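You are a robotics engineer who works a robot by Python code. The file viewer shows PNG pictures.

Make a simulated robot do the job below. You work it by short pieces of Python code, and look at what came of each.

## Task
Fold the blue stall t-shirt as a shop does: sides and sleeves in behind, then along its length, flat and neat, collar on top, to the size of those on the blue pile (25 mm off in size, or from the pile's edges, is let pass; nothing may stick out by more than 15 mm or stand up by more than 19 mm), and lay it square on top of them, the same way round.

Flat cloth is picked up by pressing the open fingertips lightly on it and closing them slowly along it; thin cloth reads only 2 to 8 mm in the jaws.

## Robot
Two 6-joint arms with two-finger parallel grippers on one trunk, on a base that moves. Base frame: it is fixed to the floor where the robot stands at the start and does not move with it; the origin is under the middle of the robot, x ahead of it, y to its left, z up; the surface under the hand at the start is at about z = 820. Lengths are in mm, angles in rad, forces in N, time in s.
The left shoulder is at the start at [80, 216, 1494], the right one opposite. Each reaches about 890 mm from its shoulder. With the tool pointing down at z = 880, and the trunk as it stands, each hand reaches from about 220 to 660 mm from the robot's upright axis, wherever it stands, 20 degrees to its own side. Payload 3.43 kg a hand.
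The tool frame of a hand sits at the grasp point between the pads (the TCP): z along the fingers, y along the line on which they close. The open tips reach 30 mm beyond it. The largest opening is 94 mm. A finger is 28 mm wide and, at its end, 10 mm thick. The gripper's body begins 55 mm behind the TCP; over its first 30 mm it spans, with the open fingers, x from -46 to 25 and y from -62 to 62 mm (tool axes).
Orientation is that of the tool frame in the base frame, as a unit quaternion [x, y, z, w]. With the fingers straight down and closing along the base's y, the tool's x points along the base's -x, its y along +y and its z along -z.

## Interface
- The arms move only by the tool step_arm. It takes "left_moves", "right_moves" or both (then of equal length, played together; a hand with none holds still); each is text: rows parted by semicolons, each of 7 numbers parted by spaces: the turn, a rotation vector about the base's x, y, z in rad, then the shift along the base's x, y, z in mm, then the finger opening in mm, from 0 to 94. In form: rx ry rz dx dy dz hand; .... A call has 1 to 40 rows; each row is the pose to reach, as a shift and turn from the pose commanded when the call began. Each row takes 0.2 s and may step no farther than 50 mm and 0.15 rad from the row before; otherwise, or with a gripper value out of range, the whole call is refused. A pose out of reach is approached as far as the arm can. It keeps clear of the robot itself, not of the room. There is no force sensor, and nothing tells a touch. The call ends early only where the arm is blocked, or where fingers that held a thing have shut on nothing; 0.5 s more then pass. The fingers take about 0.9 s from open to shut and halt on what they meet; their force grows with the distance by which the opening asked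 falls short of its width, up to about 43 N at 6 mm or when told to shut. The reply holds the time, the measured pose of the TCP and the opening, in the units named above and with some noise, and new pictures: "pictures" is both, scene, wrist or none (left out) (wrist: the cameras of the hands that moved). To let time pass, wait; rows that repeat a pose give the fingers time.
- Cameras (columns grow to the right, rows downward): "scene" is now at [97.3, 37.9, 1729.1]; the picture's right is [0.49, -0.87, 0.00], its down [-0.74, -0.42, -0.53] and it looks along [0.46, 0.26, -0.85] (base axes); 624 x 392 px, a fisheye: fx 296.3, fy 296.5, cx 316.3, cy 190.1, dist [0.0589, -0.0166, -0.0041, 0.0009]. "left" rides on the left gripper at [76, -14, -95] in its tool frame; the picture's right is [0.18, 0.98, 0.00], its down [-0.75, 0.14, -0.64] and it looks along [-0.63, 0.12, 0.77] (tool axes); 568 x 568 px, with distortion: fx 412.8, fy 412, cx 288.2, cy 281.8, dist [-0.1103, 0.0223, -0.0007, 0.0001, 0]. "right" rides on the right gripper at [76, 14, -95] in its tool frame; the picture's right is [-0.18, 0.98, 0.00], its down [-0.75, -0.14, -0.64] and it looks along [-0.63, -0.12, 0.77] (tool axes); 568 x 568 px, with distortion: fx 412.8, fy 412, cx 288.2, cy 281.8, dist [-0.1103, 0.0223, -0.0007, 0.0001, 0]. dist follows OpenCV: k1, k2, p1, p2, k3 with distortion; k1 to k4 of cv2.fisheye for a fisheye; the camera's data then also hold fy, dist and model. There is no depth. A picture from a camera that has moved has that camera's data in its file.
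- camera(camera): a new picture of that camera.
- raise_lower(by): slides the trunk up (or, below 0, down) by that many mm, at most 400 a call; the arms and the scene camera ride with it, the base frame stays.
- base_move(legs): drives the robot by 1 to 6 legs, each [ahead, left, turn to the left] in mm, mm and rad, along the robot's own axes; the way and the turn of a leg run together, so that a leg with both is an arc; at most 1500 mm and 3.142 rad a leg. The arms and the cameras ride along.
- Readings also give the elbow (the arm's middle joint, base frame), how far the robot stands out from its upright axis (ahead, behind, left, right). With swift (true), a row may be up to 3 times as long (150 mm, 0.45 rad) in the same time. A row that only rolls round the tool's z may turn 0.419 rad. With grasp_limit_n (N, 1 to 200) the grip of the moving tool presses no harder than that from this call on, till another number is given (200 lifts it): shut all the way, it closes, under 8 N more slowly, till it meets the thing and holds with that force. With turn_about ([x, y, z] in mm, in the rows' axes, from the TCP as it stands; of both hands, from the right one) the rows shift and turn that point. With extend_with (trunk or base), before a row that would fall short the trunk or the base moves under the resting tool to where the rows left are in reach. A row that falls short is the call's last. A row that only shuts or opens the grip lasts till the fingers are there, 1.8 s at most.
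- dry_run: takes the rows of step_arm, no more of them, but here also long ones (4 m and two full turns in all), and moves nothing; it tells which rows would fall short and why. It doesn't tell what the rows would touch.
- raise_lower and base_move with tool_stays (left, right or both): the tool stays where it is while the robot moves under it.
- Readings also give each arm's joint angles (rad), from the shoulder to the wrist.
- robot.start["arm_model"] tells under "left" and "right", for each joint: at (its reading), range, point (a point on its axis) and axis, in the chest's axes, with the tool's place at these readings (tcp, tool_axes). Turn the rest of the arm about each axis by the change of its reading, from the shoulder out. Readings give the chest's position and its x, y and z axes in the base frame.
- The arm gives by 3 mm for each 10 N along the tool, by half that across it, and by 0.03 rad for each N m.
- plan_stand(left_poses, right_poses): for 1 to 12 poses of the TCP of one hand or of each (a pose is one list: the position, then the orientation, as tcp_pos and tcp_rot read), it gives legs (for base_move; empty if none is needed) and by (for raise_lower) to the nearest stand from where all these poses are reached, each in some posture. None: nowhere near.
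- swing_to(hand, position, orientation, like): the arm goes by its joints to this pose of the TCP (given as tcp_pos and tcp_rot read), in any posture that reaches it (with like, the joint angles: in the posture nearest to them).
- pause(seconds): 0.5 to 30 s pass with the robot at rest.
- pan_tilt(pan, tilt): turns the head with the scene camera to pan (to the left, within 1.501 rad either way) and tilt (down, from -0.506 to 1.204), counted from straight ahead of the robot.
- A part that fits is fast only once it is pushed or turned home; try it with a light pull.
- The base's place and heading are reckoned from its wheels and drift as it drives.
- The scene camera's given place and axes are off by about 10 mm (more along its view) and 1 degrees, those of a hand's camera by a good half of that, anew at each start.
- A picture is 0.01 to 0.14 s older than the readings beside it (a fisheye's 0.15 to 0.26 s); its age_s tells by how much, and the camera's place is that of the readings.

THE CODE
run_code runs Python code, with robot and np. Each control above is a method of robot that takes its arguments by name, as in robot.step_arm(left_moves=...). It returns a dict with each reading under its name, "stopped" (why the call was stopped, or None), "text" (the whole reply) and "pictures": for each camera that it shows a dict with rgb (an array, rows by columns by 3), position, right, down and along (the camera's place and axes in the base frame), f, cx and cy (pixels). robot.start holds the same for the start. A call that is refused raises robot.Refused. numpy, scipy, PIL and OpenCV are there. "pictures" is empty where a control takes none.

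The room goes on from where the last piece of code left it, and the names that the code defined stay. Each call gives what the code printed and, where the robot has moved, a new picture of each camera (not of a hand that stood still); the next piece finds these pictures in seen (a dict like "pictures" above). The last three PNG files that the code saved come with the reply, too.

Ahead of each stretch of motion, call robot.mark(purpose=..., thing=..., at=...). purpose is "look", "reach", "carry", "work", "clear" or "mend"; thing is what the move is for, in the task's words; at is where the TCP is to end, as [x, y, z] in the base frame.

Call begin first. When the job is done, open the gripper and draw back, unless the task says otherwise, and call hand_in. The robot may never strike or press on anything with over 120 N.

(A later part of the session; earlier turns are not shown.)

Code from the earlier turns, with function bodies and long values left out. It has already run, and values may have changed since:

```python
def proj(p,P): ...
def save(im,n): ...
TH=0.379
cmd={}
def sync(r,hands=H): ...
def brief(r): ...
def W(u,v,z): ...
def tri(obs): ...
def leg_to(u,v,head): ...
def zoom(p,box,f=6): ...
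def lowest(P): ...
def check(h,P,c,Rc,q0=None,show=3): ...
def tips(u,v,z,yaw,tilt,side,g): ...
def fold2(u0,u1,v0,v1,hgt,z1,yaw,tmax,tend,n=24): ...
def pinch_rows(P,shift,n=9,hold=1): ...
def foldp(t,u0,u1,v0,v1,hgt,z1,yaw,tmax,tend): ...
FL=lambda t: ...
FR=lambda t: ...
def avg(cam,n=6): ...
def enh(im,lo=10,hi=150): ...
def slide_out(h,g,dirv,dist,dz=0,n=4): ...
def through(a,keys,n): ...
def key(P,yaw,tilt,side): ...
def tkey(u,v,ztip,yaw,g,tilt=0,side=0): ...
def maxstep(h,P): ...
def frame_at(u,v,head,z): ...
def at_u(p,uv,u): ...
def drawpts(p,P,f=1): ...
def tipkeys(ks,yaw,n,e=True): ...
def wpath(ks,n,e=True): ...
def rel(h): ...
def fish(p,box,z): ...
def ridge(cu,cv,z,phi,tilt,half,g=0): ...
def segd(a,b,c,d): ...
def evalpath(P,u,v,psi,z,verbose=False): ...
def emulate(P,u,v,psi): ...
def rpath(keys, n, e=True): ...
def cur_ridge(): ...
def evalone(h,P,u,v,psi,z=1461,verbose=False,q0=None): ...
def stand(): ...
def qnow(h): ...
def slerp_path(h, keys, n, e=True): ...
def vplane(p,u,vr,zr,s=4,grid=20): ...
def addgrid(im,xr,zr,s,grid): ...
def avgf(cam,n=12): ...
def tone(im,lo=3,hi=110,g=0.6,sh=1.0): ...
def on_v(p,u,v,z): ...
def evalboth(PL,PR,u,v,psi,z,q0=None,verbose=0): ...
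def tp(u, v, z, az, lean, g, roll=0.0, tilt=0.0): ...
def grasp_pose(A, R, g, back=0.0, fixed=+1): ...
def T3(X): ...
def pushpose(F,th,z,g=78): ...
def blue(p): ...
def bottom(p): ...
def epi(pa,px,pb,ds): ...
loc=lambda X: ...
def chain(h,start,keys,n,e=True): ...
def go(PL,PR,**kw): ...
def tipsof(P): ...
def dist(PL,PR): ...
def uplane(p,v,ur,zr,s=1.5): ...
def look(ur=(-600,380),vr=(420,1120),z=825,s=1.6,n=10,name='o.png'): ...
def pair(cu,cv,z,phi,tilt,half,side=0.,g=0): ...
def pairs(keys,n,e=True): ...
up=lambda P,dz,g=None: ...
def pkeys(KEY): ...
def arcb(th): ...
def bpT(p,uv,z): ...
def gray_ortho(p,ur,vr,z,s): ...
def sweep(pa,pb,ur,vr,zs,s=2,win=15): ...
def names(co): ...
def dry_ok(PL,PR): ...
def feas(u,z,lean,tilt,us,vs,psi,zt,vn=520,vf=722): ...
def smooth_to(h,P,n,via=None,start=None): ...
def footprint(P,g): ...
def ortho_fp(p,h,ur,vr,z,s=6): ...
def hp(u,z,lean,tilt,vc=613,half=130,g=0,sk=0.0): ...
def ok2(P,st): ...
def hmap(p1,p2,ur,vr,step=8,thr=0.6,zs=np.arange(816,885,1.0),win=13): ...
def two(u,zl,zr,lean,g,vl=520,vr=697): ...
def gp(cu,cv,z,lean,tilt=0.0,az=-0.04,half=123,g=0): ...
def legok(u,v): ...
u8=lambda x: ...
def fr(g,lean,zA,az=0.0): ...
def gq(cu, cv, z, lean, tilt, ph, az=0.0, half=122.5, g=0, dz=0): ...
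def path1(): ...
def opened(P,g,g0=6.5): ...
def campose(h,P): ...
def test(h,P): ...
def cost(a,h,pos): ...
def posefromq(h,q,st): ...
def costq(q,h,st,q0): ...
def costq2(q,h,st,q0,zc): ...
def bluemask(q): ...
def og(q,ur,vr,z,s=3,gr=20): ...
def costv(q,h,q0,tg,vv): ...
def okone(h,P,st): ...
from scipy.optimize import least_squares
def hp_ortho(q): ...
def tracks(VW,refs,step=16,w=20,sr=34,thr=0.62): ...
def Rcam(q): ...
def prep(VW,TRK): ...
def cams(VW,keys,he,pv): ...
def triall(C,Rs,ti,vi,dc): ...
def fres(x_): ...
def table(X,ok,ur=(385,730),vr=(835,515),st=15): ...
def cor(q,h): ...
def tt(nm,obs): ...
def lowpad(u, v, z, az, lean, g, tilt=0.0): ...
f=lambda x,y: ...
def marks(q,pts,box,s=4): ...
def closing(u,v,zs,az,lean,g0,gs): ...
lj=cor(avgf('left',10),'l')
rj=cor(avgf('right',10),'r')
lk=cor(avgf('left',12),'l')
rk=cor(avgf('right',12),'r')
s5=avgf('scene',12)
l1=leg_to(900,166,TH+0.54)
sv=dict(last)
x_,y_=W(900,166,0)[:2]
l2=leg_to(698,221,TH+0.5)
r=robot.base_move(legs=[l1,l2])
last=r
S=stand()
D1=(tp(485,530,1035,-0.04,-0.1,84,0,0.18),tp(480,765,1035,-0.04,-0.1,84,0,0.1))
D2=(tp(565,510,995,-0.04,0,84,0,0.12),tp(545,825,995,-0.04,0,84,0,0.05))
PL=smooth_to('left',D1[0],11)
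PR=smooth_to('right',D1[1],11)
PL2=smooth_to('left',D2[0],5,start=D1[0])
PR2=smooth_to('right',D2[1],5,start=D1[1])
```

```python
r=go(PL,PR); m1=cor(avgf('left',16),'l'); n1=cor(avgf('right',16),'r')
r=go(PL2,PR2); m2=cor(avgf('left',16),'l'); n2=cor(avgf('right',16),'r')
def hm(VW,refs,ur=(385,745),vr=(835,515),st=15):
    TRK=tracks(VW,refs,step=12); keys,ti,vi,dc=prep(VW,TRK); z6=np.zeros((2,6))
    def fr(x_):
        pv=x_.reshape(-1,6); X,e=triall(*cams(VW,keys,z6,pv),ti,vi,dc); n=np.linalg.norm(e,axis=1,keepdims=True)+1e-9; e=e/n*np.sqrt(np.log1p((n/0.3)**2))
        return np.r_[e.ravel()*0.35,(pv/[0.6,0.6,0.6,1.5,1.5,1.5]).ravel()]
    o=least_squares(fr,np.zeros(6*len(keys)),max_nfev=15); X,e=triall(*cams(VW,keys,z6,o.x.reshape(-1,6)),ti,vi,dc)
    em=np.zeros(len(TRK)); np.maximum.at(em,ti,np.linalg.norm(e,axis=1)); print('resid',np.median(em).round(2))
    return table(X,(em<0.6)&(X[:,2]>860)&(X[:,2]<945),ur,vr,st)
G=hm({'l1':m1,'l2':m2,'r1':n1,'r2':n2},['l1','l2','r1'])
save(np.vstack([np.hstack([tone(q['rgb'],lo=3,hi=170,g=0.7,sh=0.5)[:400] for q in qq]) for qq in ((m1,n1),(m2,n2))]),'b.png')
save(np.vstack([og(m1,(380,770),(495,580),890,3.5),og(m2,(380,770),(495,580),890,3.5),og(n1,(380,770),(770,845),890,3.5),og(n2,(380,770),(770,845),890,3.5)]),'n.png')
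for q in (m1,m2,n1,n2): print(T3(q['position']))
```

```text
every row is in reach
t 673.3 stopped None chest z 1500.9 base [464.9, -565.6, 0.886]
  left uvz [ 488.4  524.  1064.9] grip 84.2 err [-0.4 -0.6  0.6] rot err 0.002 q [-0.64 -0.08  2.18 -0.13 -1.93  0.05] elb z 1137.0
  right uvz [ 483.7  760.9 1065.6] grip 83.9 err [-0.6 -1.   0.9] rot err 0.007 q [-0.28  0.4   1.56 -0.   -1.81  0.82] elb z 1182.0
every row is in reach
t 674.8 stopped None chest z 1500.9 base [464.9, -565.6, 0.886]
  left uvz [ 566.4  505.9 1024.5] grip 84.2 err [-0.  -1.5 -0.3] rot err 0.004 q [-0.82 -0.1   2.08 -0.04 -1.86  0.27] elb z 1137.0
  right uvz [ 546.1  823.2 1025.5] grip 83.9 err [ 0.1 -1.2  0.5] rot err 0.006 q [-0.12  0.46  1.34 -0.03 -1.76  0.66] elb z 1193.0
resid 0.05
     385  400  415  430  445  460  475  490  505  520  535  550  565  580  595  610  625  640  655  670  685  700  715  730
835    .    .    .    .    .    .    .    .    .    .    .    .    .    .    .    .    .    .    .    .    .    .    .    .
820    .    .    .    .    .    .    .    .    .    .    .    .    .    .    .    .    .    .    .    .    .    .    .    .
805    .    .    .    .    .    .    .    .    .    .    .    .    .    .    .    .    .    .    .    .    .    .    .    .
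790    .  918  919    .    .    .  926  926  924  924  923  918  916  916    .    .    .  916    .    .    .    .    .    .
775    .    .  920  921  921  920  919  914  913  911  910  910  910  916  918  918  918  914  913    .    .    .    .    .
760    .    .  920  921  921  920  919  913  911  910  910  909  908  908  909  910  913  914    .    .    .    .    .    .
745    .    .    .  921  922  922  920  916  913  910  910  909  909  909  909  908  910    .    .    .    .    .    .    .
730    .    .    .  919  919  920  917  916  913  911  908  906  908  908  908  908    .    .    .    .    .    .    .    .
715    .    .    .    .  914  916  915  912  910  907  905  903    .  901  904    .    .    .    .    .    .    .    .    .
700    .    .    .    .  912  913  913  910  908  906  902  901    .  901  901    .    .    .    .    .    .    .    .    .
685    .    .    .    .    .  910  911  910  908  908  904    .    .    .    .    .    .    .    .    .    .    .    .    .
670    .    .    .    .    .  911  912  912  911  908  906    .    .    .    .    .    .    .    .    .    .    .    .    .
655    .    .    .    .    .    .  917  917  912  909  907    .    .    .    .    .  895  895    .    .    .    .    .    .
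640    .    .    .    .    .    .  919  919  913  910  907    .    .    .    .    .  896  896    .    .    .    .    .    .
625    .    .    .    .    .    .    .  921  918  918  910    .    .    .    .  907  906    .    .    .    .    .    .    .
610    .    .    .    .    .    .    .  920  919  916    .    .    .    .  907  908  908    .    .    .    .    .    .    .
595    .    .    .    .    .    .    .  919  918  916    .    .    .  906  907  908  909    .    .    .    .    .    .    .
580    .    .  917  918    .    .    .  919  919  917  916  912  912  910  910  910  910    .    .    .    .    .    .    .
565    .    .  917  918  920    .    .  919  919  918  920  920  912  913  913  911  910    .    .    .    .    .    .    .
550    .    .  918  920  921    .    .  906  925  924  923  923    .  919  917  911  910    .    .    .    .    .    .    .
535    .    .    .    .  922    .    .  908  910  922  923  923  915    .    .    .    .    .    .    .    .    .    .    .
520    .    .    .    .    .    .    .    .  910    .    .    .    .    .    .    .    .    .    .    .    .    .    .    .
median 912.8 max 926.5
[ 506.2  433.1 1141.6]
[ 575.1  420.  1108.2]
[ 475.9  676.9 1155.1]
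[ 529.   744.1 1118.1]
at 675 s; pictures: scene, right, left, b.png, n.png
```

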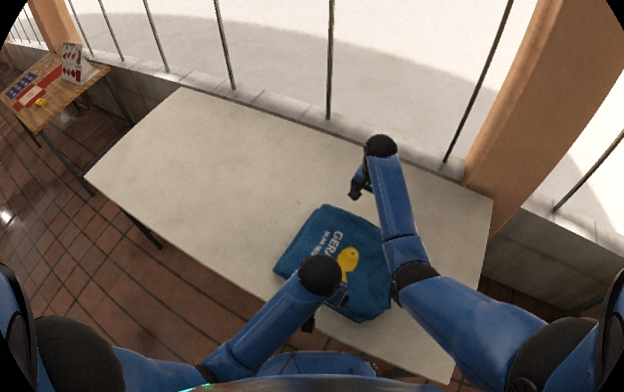

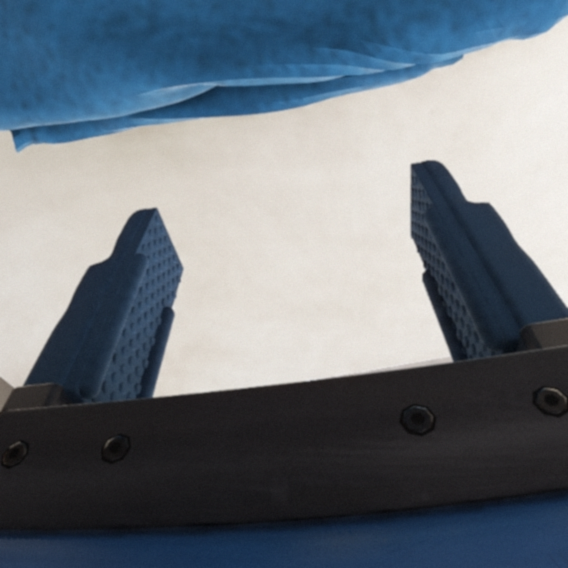

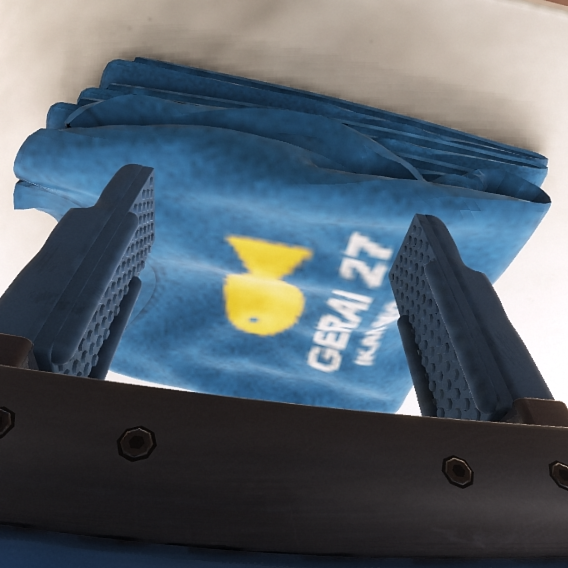

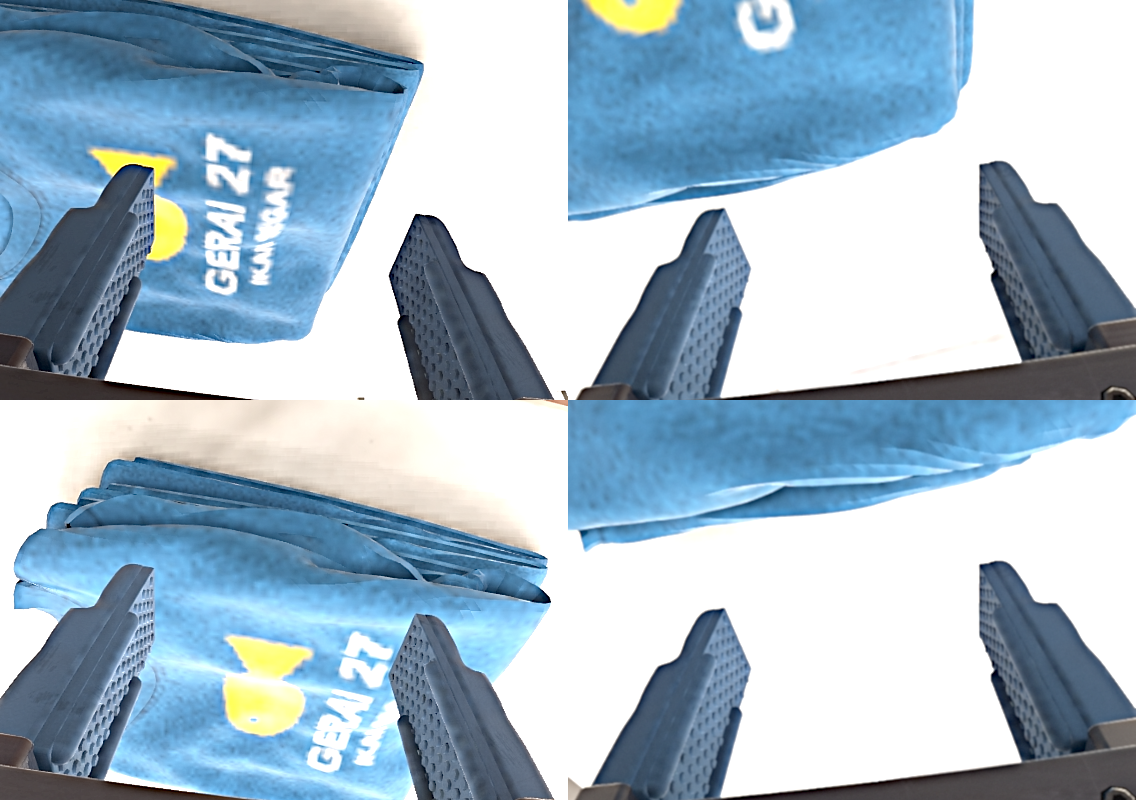

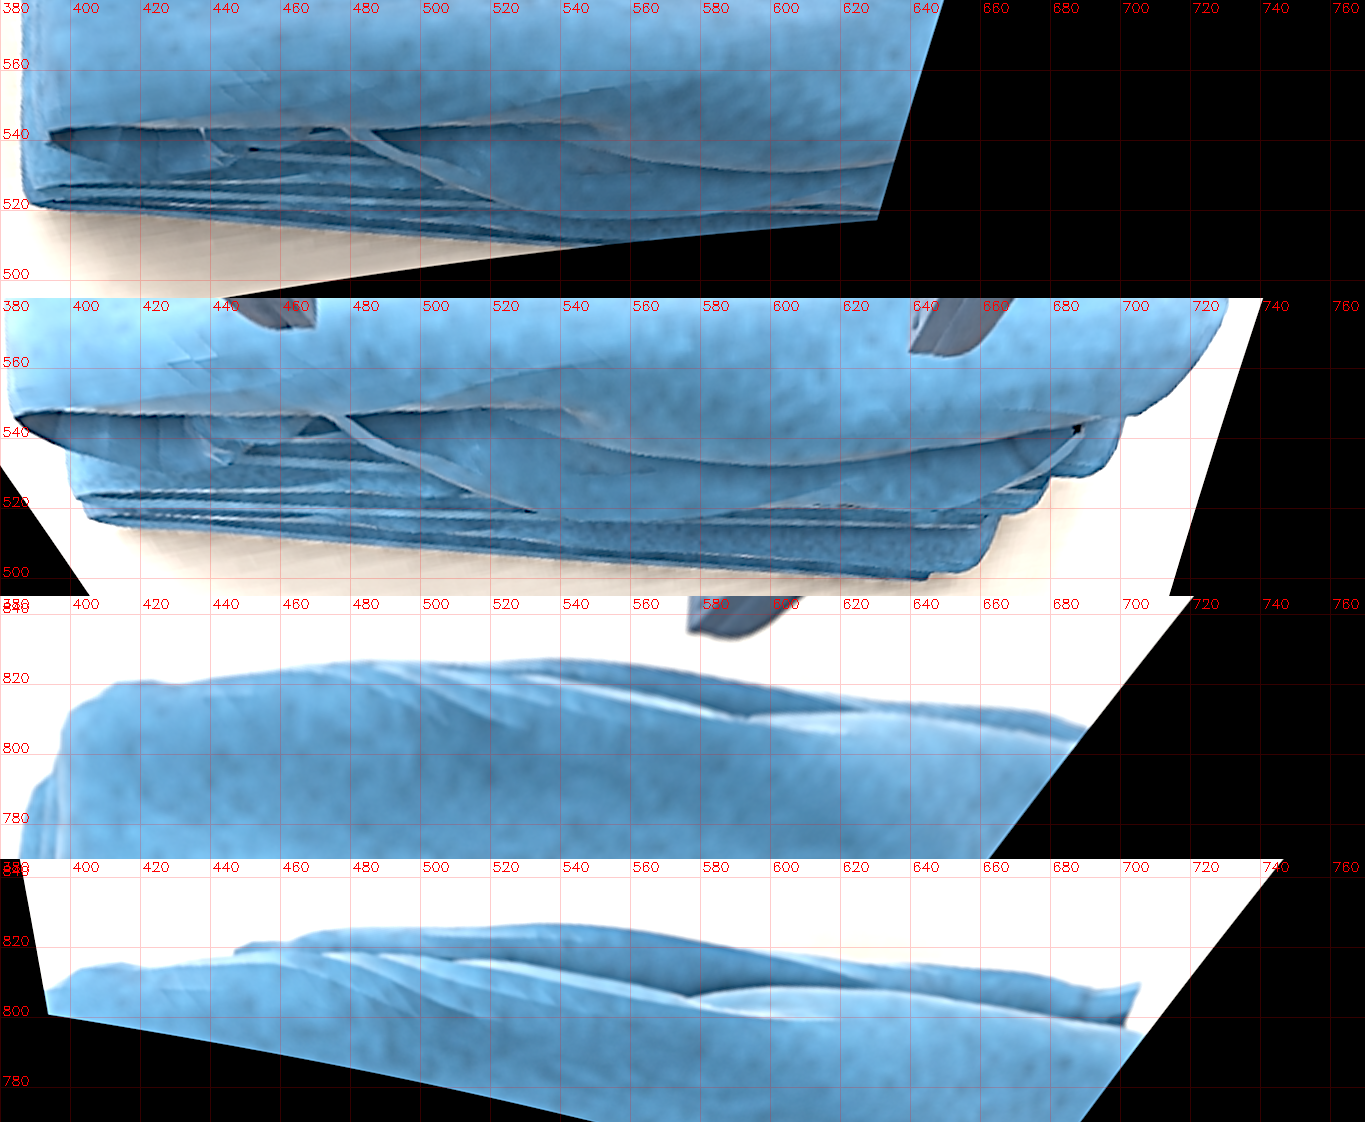

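```python
AZ=-0.035
Q1=(tp(585,499,869,AZ,0,64,0,0.04),tp(530,851,882,AZ,0,50,0,0.03))
Vd=(tp(583,499,935,AZ,0,66,0,0.06),tp(532,850,940,AZ,0,54,0,0.04))
PL=slerp_path('left',[Vd[0],Q1[0]],8); PR=slerp_path('right',[Vd[1],Q1[1]],8)
print(evalboth(PL,PR,*S)[0])
robot.mark(purpose='reach',thing='bulging sides of the folded blue t-shirt',at=[float(a) for a in PR[-1][0]])
r=go(PL,PR)
m3=cor(avgf('left',8),'l'); n3=cor(avgf('right',8),'r')
save(np.hstack([tone(zoom(q,(60,0,530,380),1.9),lo=3,hi=150,g=0.7,sh=0.6) for q in (m3,n3)]),'m.png')
save(np.vstack([og(m3,(480,720),(495,560),z,5) for z in (866,880)]),'n.png'); print(T3(m3['position']))
```

```text
{'err': 0.0, 'clear': 168.99, 'q5': 0.16, 'q5min': 1.27, 'elb': 227.48, 'q3min': 0.64, 'q3max': 2.05, 'q4': 0.04, 'q6': 0.66, 'dq': 0.1}
every row is in reach
t 676.9 stopped None chest z 1500.9 base [464.9, -565.6, 0.886]
  left uvz [585.7 497.1 899.3] grip 66.1 err [-0.4 -0.9  0.3] rot err 0.003 q [-0.87 -0.09  1.68 -0.01 -1.55  0.34] elb z 1137.0
  right uvz [530.5 849.6 912.4] grip 51.1 err [-0.3 -0.6  0.4] rot err 0.007 q [-0.12  0.65  0.66 -0.02 -1.28  0.66] elb z 1235.0
[594.4 418.4 989.9]
at 677 s; pictures: scene, right, left, m.png, n.png
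```

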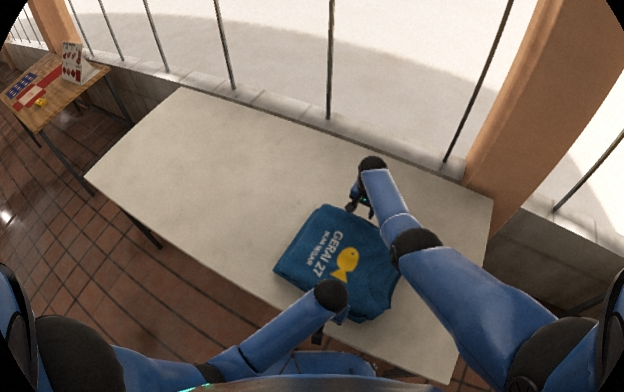

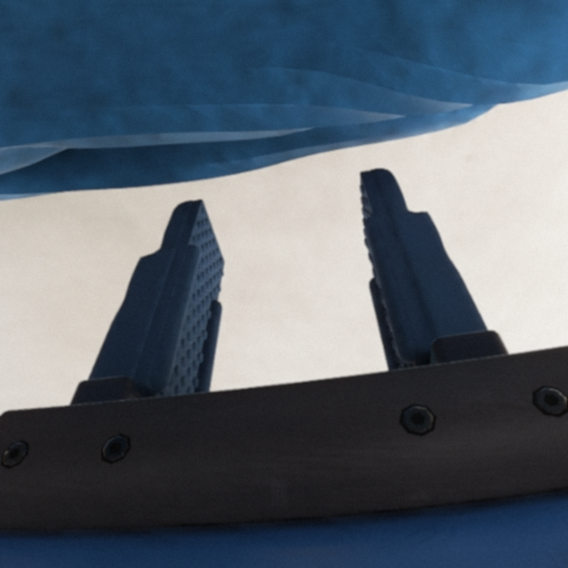

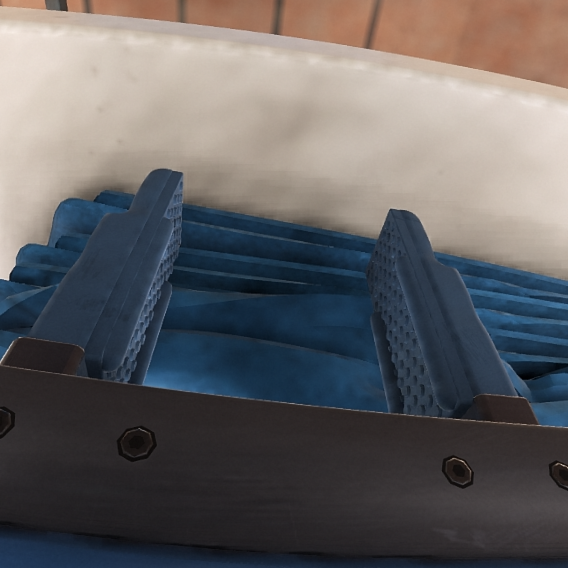

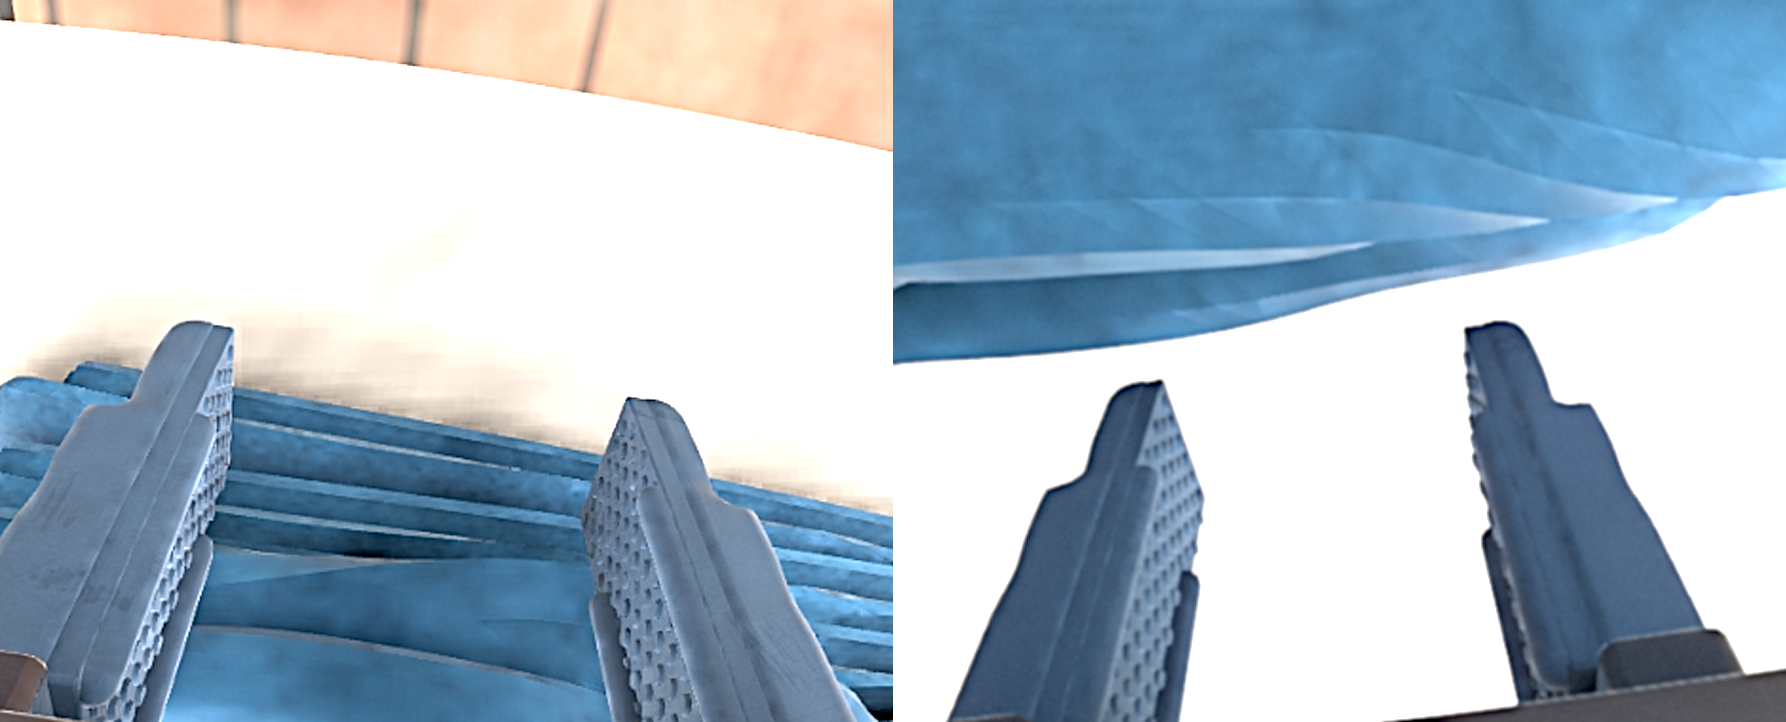

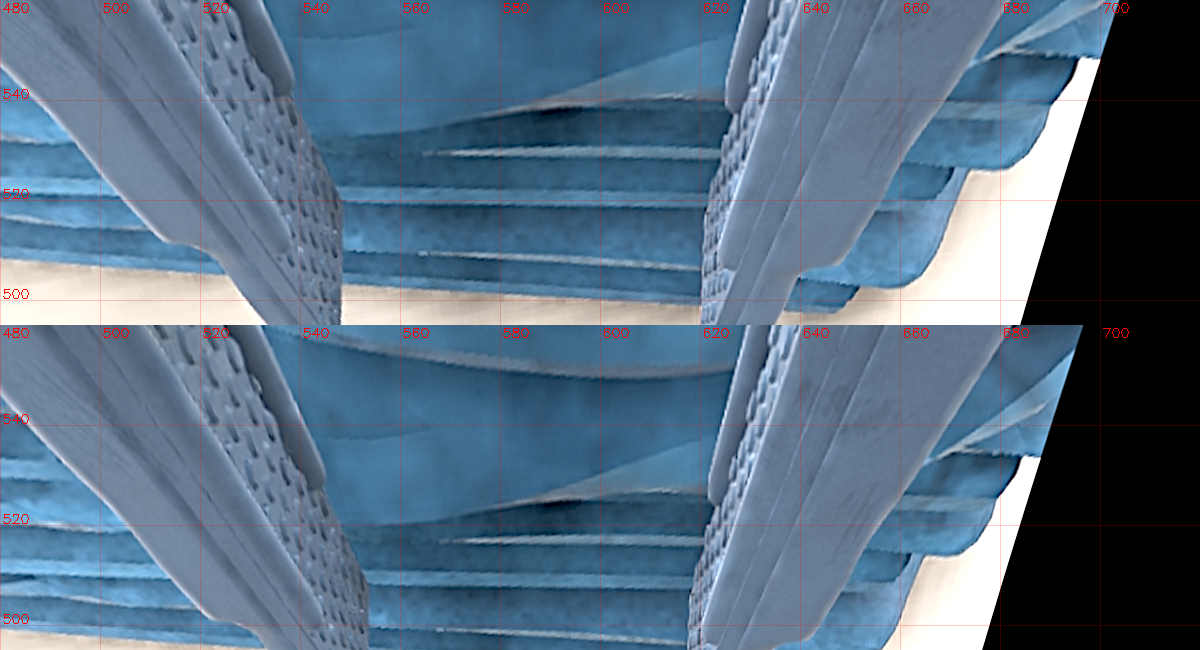

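```python
KL=[tp(585,509,874,AZ,0,64,0,0.04),tp(585.3,515,880.5,AZ,0,64,0,0.03),tp(585.6,524,881.5,AZ,0,64,0,0.02)]
KR=[tp(529.6,840,882,AZ,0,50,0,0.03),tp(529.4,833,882,AZ,0,50,0,0.03),tp(529,824,882,AZ,0,50,0,0.02)]
PL=slerp_path('left',KL,9); PR=slerp_path('right',KR,9)
robot.mark(purpose='work',thing='bulging sides of the folded blue t-shirt',at=[float(a) for a in PR[-1][0]])
r=go(PL,PR)
m4=cor(avgf('left',8),'l'); n4=cor(avgf('right',8),'r'); s7=avgf('scene',10)
save(np.hstack([tone(zoom(q,(60,0,530,380),1.9),lo=3,hi=150,g=0.7,sh=0.6) for q in (m4,n4)]),'m.png')
save(np.vstack([og(m4,(480,720),(495,560),880,5),og(n3,(420,660),(780,845),890,5),og(n4,(420,660),(780,845),890,5)]),'n.png')
```

```text
every row is in reach
t 679.3 stopped None chest z 1500.9 base [464.9, -565.6, 0.886]
  left uvz [586.  522.9 911.8] grip 63.2 err [-0.3 -0.6  0.3] rot err 0.006 q [-0.84 -0.02  1.64 -0.01 -1.6   0.3 ] elb z 1138.0
  right uvz [529.7 823.5 912.6] grip 50.0 err [ 0.3 -0.6  0.6] rot err 0.004 q [-0.14  0.56  0.82 -0.01 -1.37  0.68] elb z 1214.0
at 681 s; pictures: scene, right, left, m.png, n.png
```

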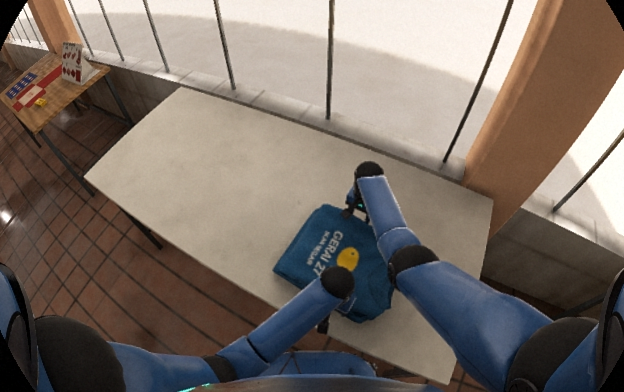

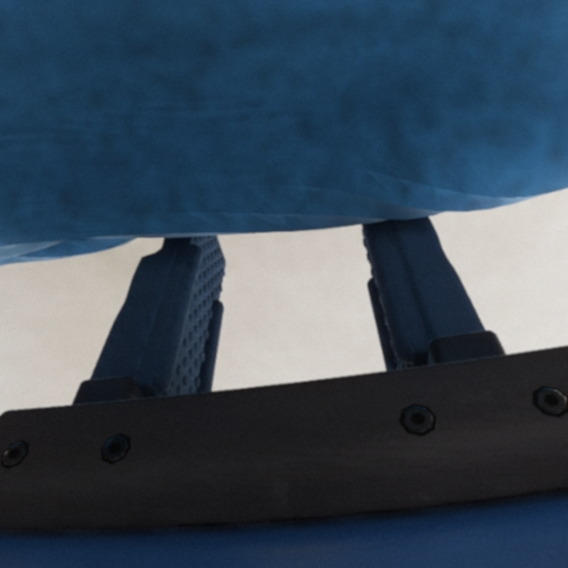

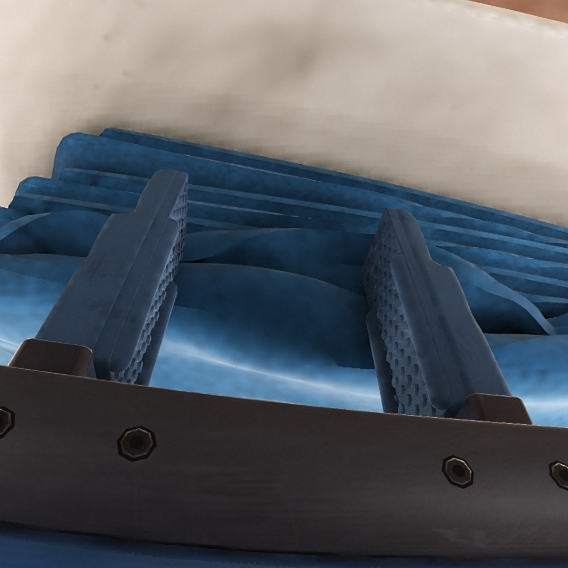

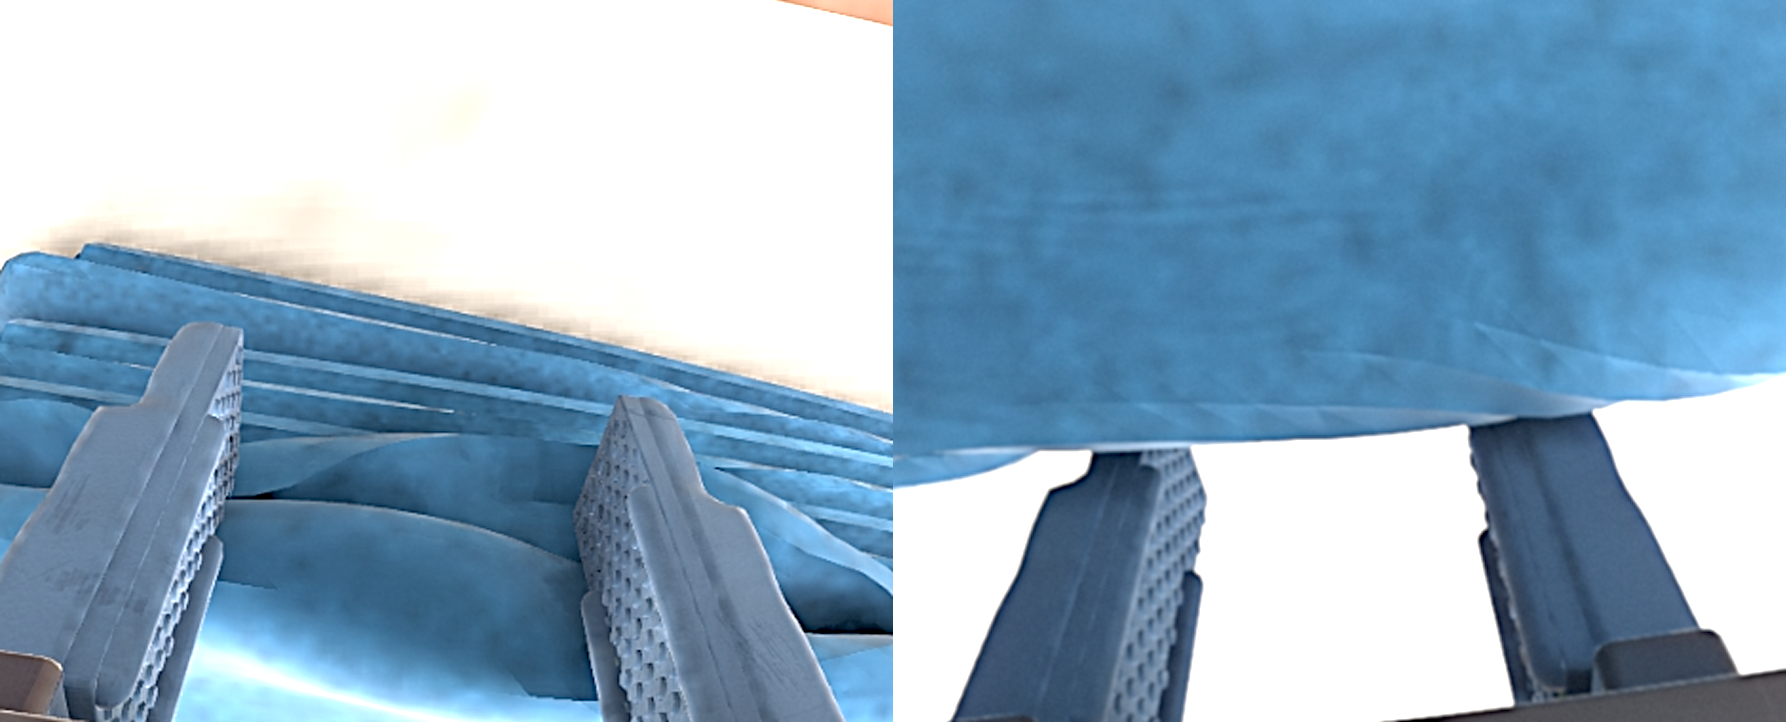

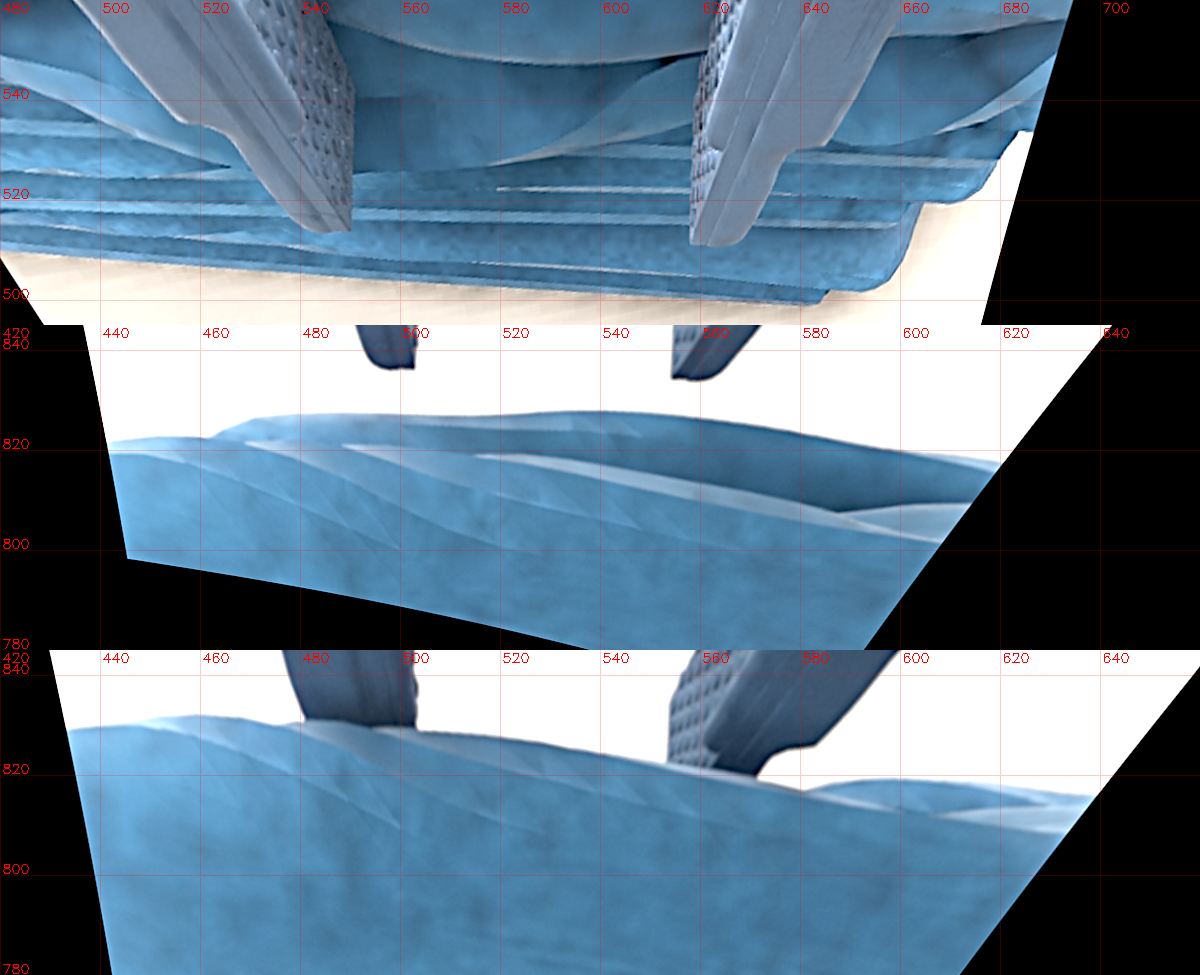

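```python
E=(tp(585.8,530,881.5,AZ,0,64,0,0.02),tp(529,819,882,AZ,0,50,0,0.02))
PL=smooth_to('left',E[0],3)+[E[0]]; PR=smooth_to('right',E[1],3)+[E[1]]
F=(tp(585,505,895,AZ,0,64,0,0.04),tp(530,848,897,AZ,0,50,0,0.03))
PL+=chain('left',E[0],[tp(585.4,518,883,AZ,0,64,0,0.03),F[0]],6); PR+=chain('right',E[1],[tp(529.4,832,883.5,AZ,0,50,0,0.025),F[1]],6)
robot.mark(purpose='work',thing='bulging sides of the folded blue t-shirt',at=[float(a) for a in E[1][0]])
r=go(PL,PR)
m5=cor(avgf('left',8),'l'); n5=cor(avgf('right',8),'r')
save(np.hstack([tone(zoom(q,(60,0,530,380),1.9),lo=3,hi=150,g=0.7,sh=0.6) for q in (m5,n5)]),'m.png')
save(np.vstack([og(m3,(480,720),(495,560),880,5),og(m5,(480,720),(495,560),880,5),og(n3,(420,660),(780,845),890,5),og(n5,(420,660),(780,845),890,5)]),'n.png')
for q in (m3,m5,n3,n5): print(T3(q['position']))
```

```text
every row is in reach
t 683.2 stopped None chest z 1500.9 base [464.9, -565.6, 0.886]
  left uvz [585.8 503.2 925.4] grip 63.2 err [-0.3 -1.   0.4] rot err 0.003 q [-0.86 -0.08  1.75 -0.01 -1.63  0.33] elb z 1137.0
  right uvz [530.8 847.1 927.5] grip 50.0 err [ 0.3 -0.7  0.5] rot err 0.008 q [-0.12  0.62  0.77 -0.01 -1.36  0.65] elb z 1227.0
[594.4 418.4 989.9]
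[ 594.4  424.1 1015.8]
[ 513.5  772.1 1006.2]
[ 514.3  770.6 1022.2]
at 683 s; pictures: scene, right, left, m.png, n.png
```

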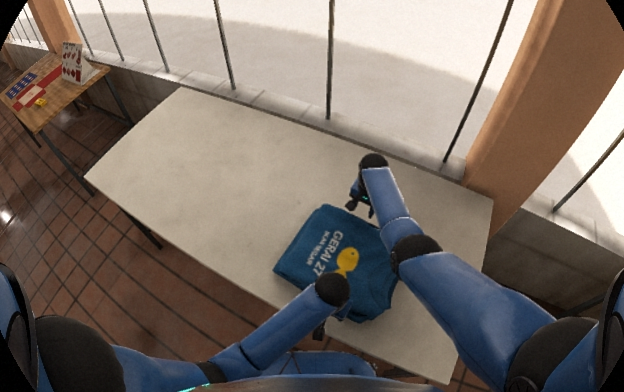

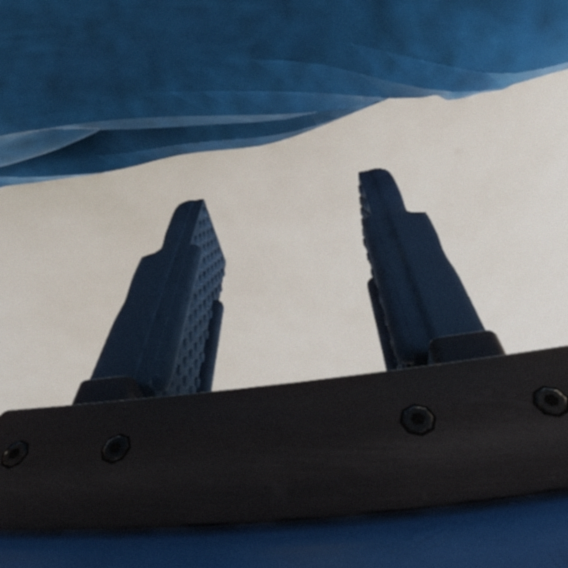

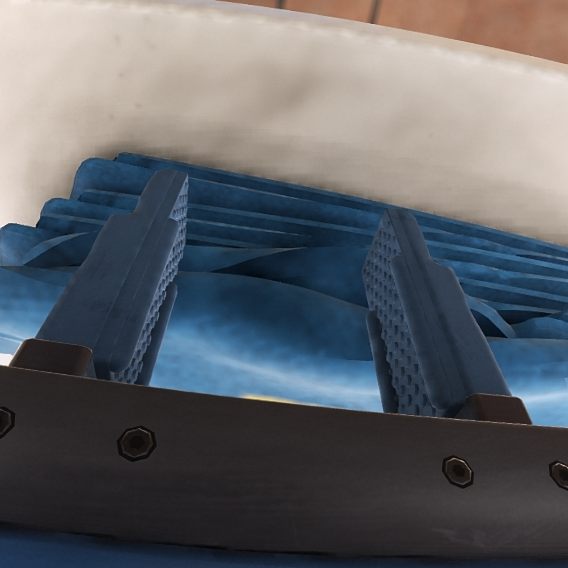

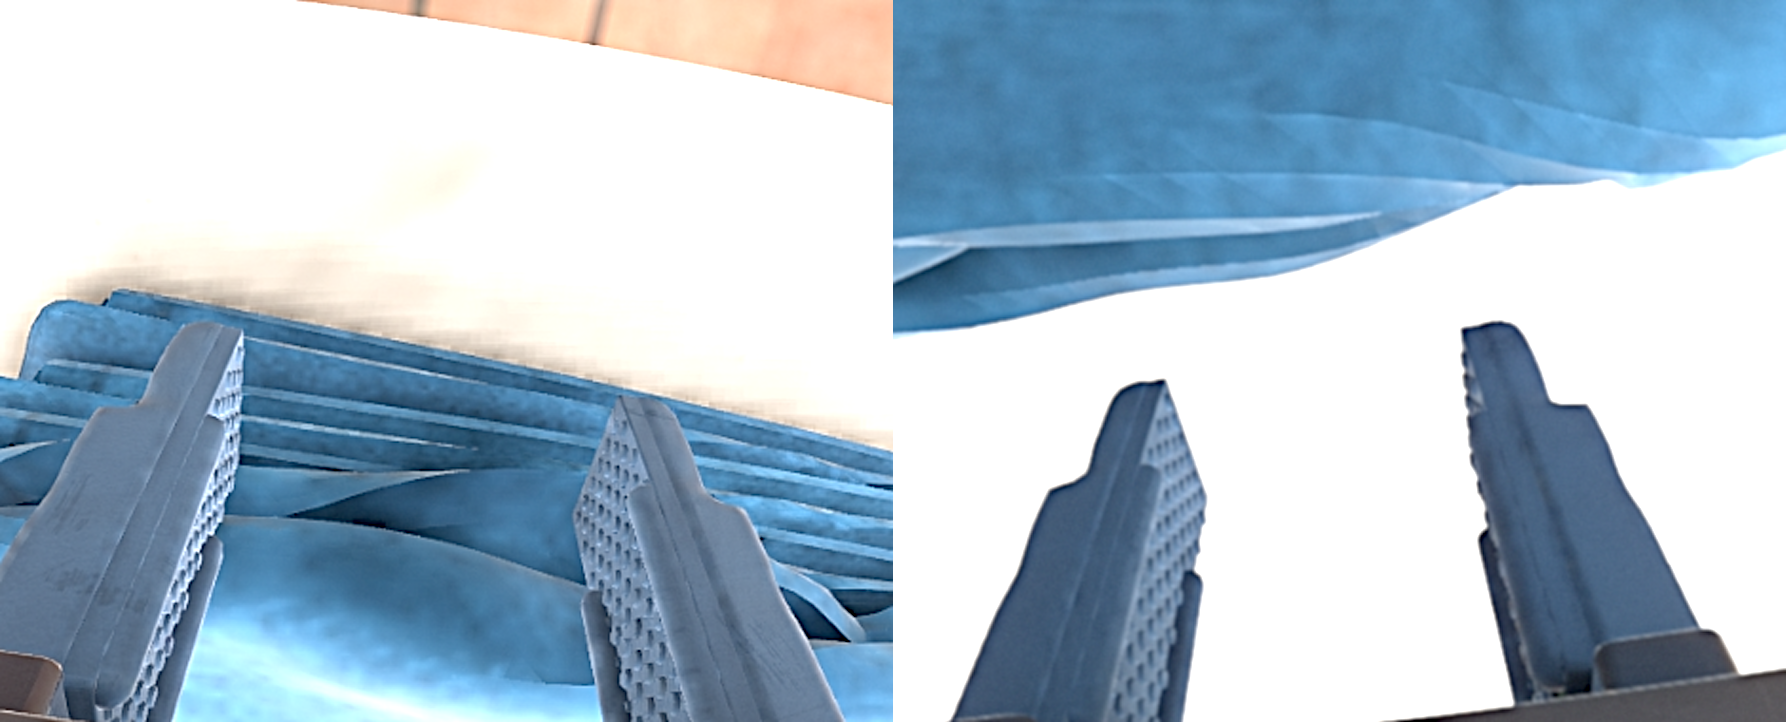

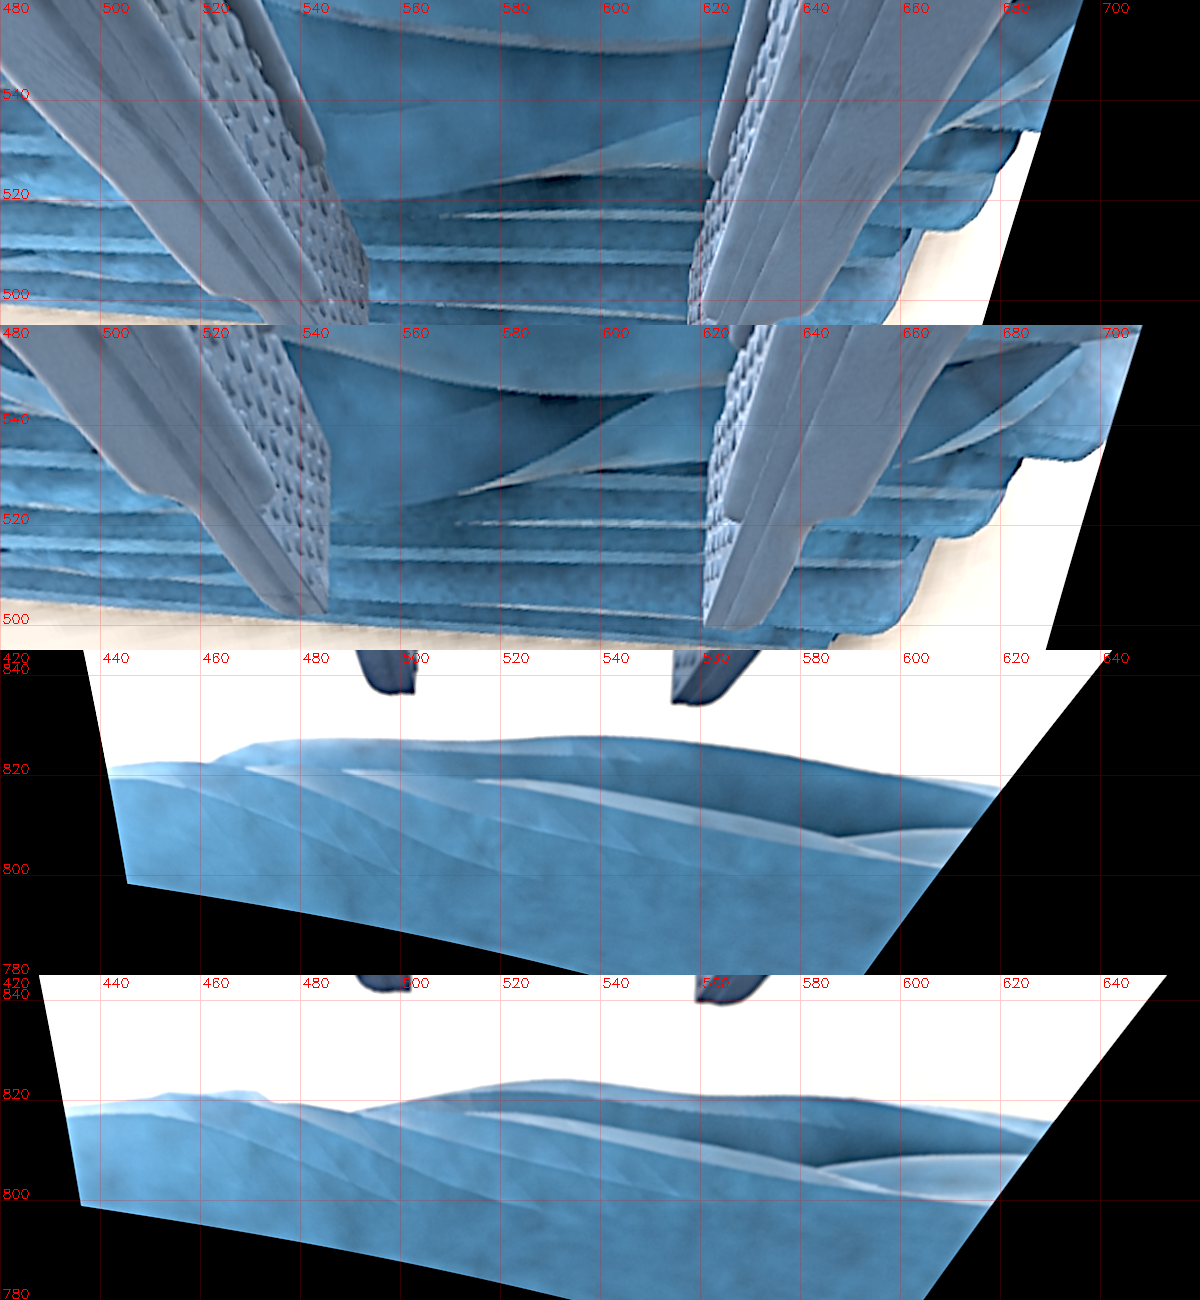

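```python
def patseq(h,pts,g=36,zu=940,zd=892,tl=0.12):
    out=[]; st=cmd[h]
    for i,(u,v) in enumerate(pts):
        A=tp(u,v,zu,AZ,0,g,0,tl); D=tp(u,v,zd,AZ,0,g,0,tl); M=tp(u,v,912,AZ,0,g,0,tl)
        if i==0:
            U0=(st[0]+np.array([0,0,zu+4-T3(tipsof(st))[2]]),st[1],st[2]); out+=chain(h,st,[U0,up(A,6),M,D],14)
        else:
            pu,pv=pts[i-1]; out+=chain(h,st,[tp(pu,pv,zu-10,AZ,0,g,0,tl),tp((pu+u)/2,(pv+v)/2,zu+3,AZ,0,g,0,tl),up(A,-8),D],11)
        out+=[D]; st=D
    return out
PL=patseq('left',[(472,618),(442,564),(520,555)]); PR=patseq('right',[(502,790),(434,778),(460,738)])
print(len(PL),evalboth(PL,PR,*S)[0],maxstep('left',PL),maxstep('right',PR),dry_ok(PL,PR))
for a,b in zip(PL,PR): print(T3(tipsof(a)).round(),T3(tipsof(b)).round())
```

```text
39 {'err': 0.0, 'clear': 105.76, 'q5': 0.23, 'q5min': 1.29, 'elb': 220.53, 'q3min': 0.74, 'q3max': 1.89, 'q4': 0.1, 'q6': 0.94, 'dq': 0.12} (np.float64(33.2), 0.017) (np.float64(20.8), 0.025) (True, 'every row is in reach\nevery row is in reach')
[585. 505. 911.] [530. 848. 908.]
[585. 505. 930.] [530. 848. 922.]
[585. 505. 944.] [530. 848. 936.]
[582. 508. 944.] [530. 848. 944.]
[570. 520. 945.] [528. 844. 945.]
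[550. 540. 945.] [522. 832. 945.]
[526. 564. 946.] [514. 816. 946.]
[503. 587. 946.] [507. 801. 946.]
[484. 606. 946.] [503. 791. 946.]
[474. 616. 946.] [502. 790. 943.]
[472. 618. 943.] [502. 790. 926.]
[472. 618. 921.] [502. 790. 911.]
[472. 618. 904.] [502. 790. 900.]
[472. 618. 892.] [502. 790. 892.]
[472. 618. 892.] [502. 790. 892.]
[472. 618. 902.] [502. 790. 903.]
[472. 618. 914.] [502. 790. 916.]
[472. 618. 926.] [502. 790. 927.]
[470. 614. 935.] [496. 789. 936.]
[461. 598. 942.] [477. 786. 942.]
[452. 582. 942.] [457. 782. 942.]
[443. 566. 936.] [438. 779. 936.]
[442. 564. 927.] [434. 778. 928.]
[442. 564. 915.] [434. 778. 916.]
[442. 564. 902.] [434. 778. 903.]
[442. 564. 892.] [434. 778. 892.]
[442. 564. 892.] [434. 778. 892.]
[442. 564. 903.] [434. 778. 901.]
[442. 564. 917.] [434. 778. 912.]
[442. 564. 929.] [434. 778. 924.]
[450. 563. 937.] [435. 777. 933.]
[472. 561. 942.] [443. 764. 942.]
[492. 558. 942.] [452. 750. 942.]
[514. 556. 937.] [460. 738. 934.]
[520. 555. 930.] [460. 738. 924.]
[520. 555. 918.] [460. 738. 913.]
[520. 555. 904.] [460. 738. 902.]
[520. 555. 892.] [460. 738. 892.]
[520. 555. 892.] [460. 738. 892.]
at 683 s; pictures: scene
```

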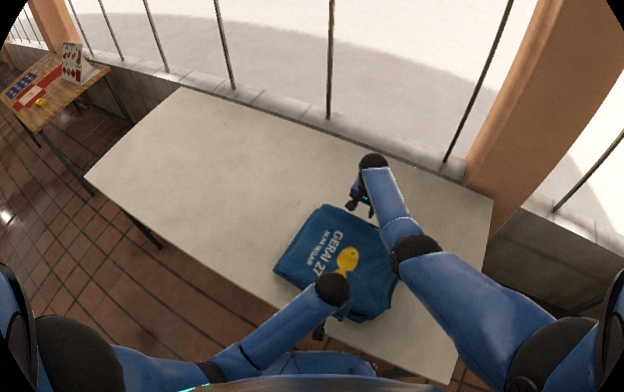

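```python
Ls=[(472,618),(442,564),(520,555)]; Rs=[(502,790),(434,778),(460,738)]
for a in Ls: print(a,[ok2((tp(*a,900,AZ,0,36,0,0.12),tp(*b,900,AZ,0,36,0,0.12)),S)[1]['clear'] for b in Rs])
```

```text
(472, 618) [141.86, 104.69, 87.03]
(442, 564) [200.14, 163.01, 147.68]
(520, 555) [151.93, 128.52, 108.89]
at 683 s; pictures: none, as the robot has not moved
```

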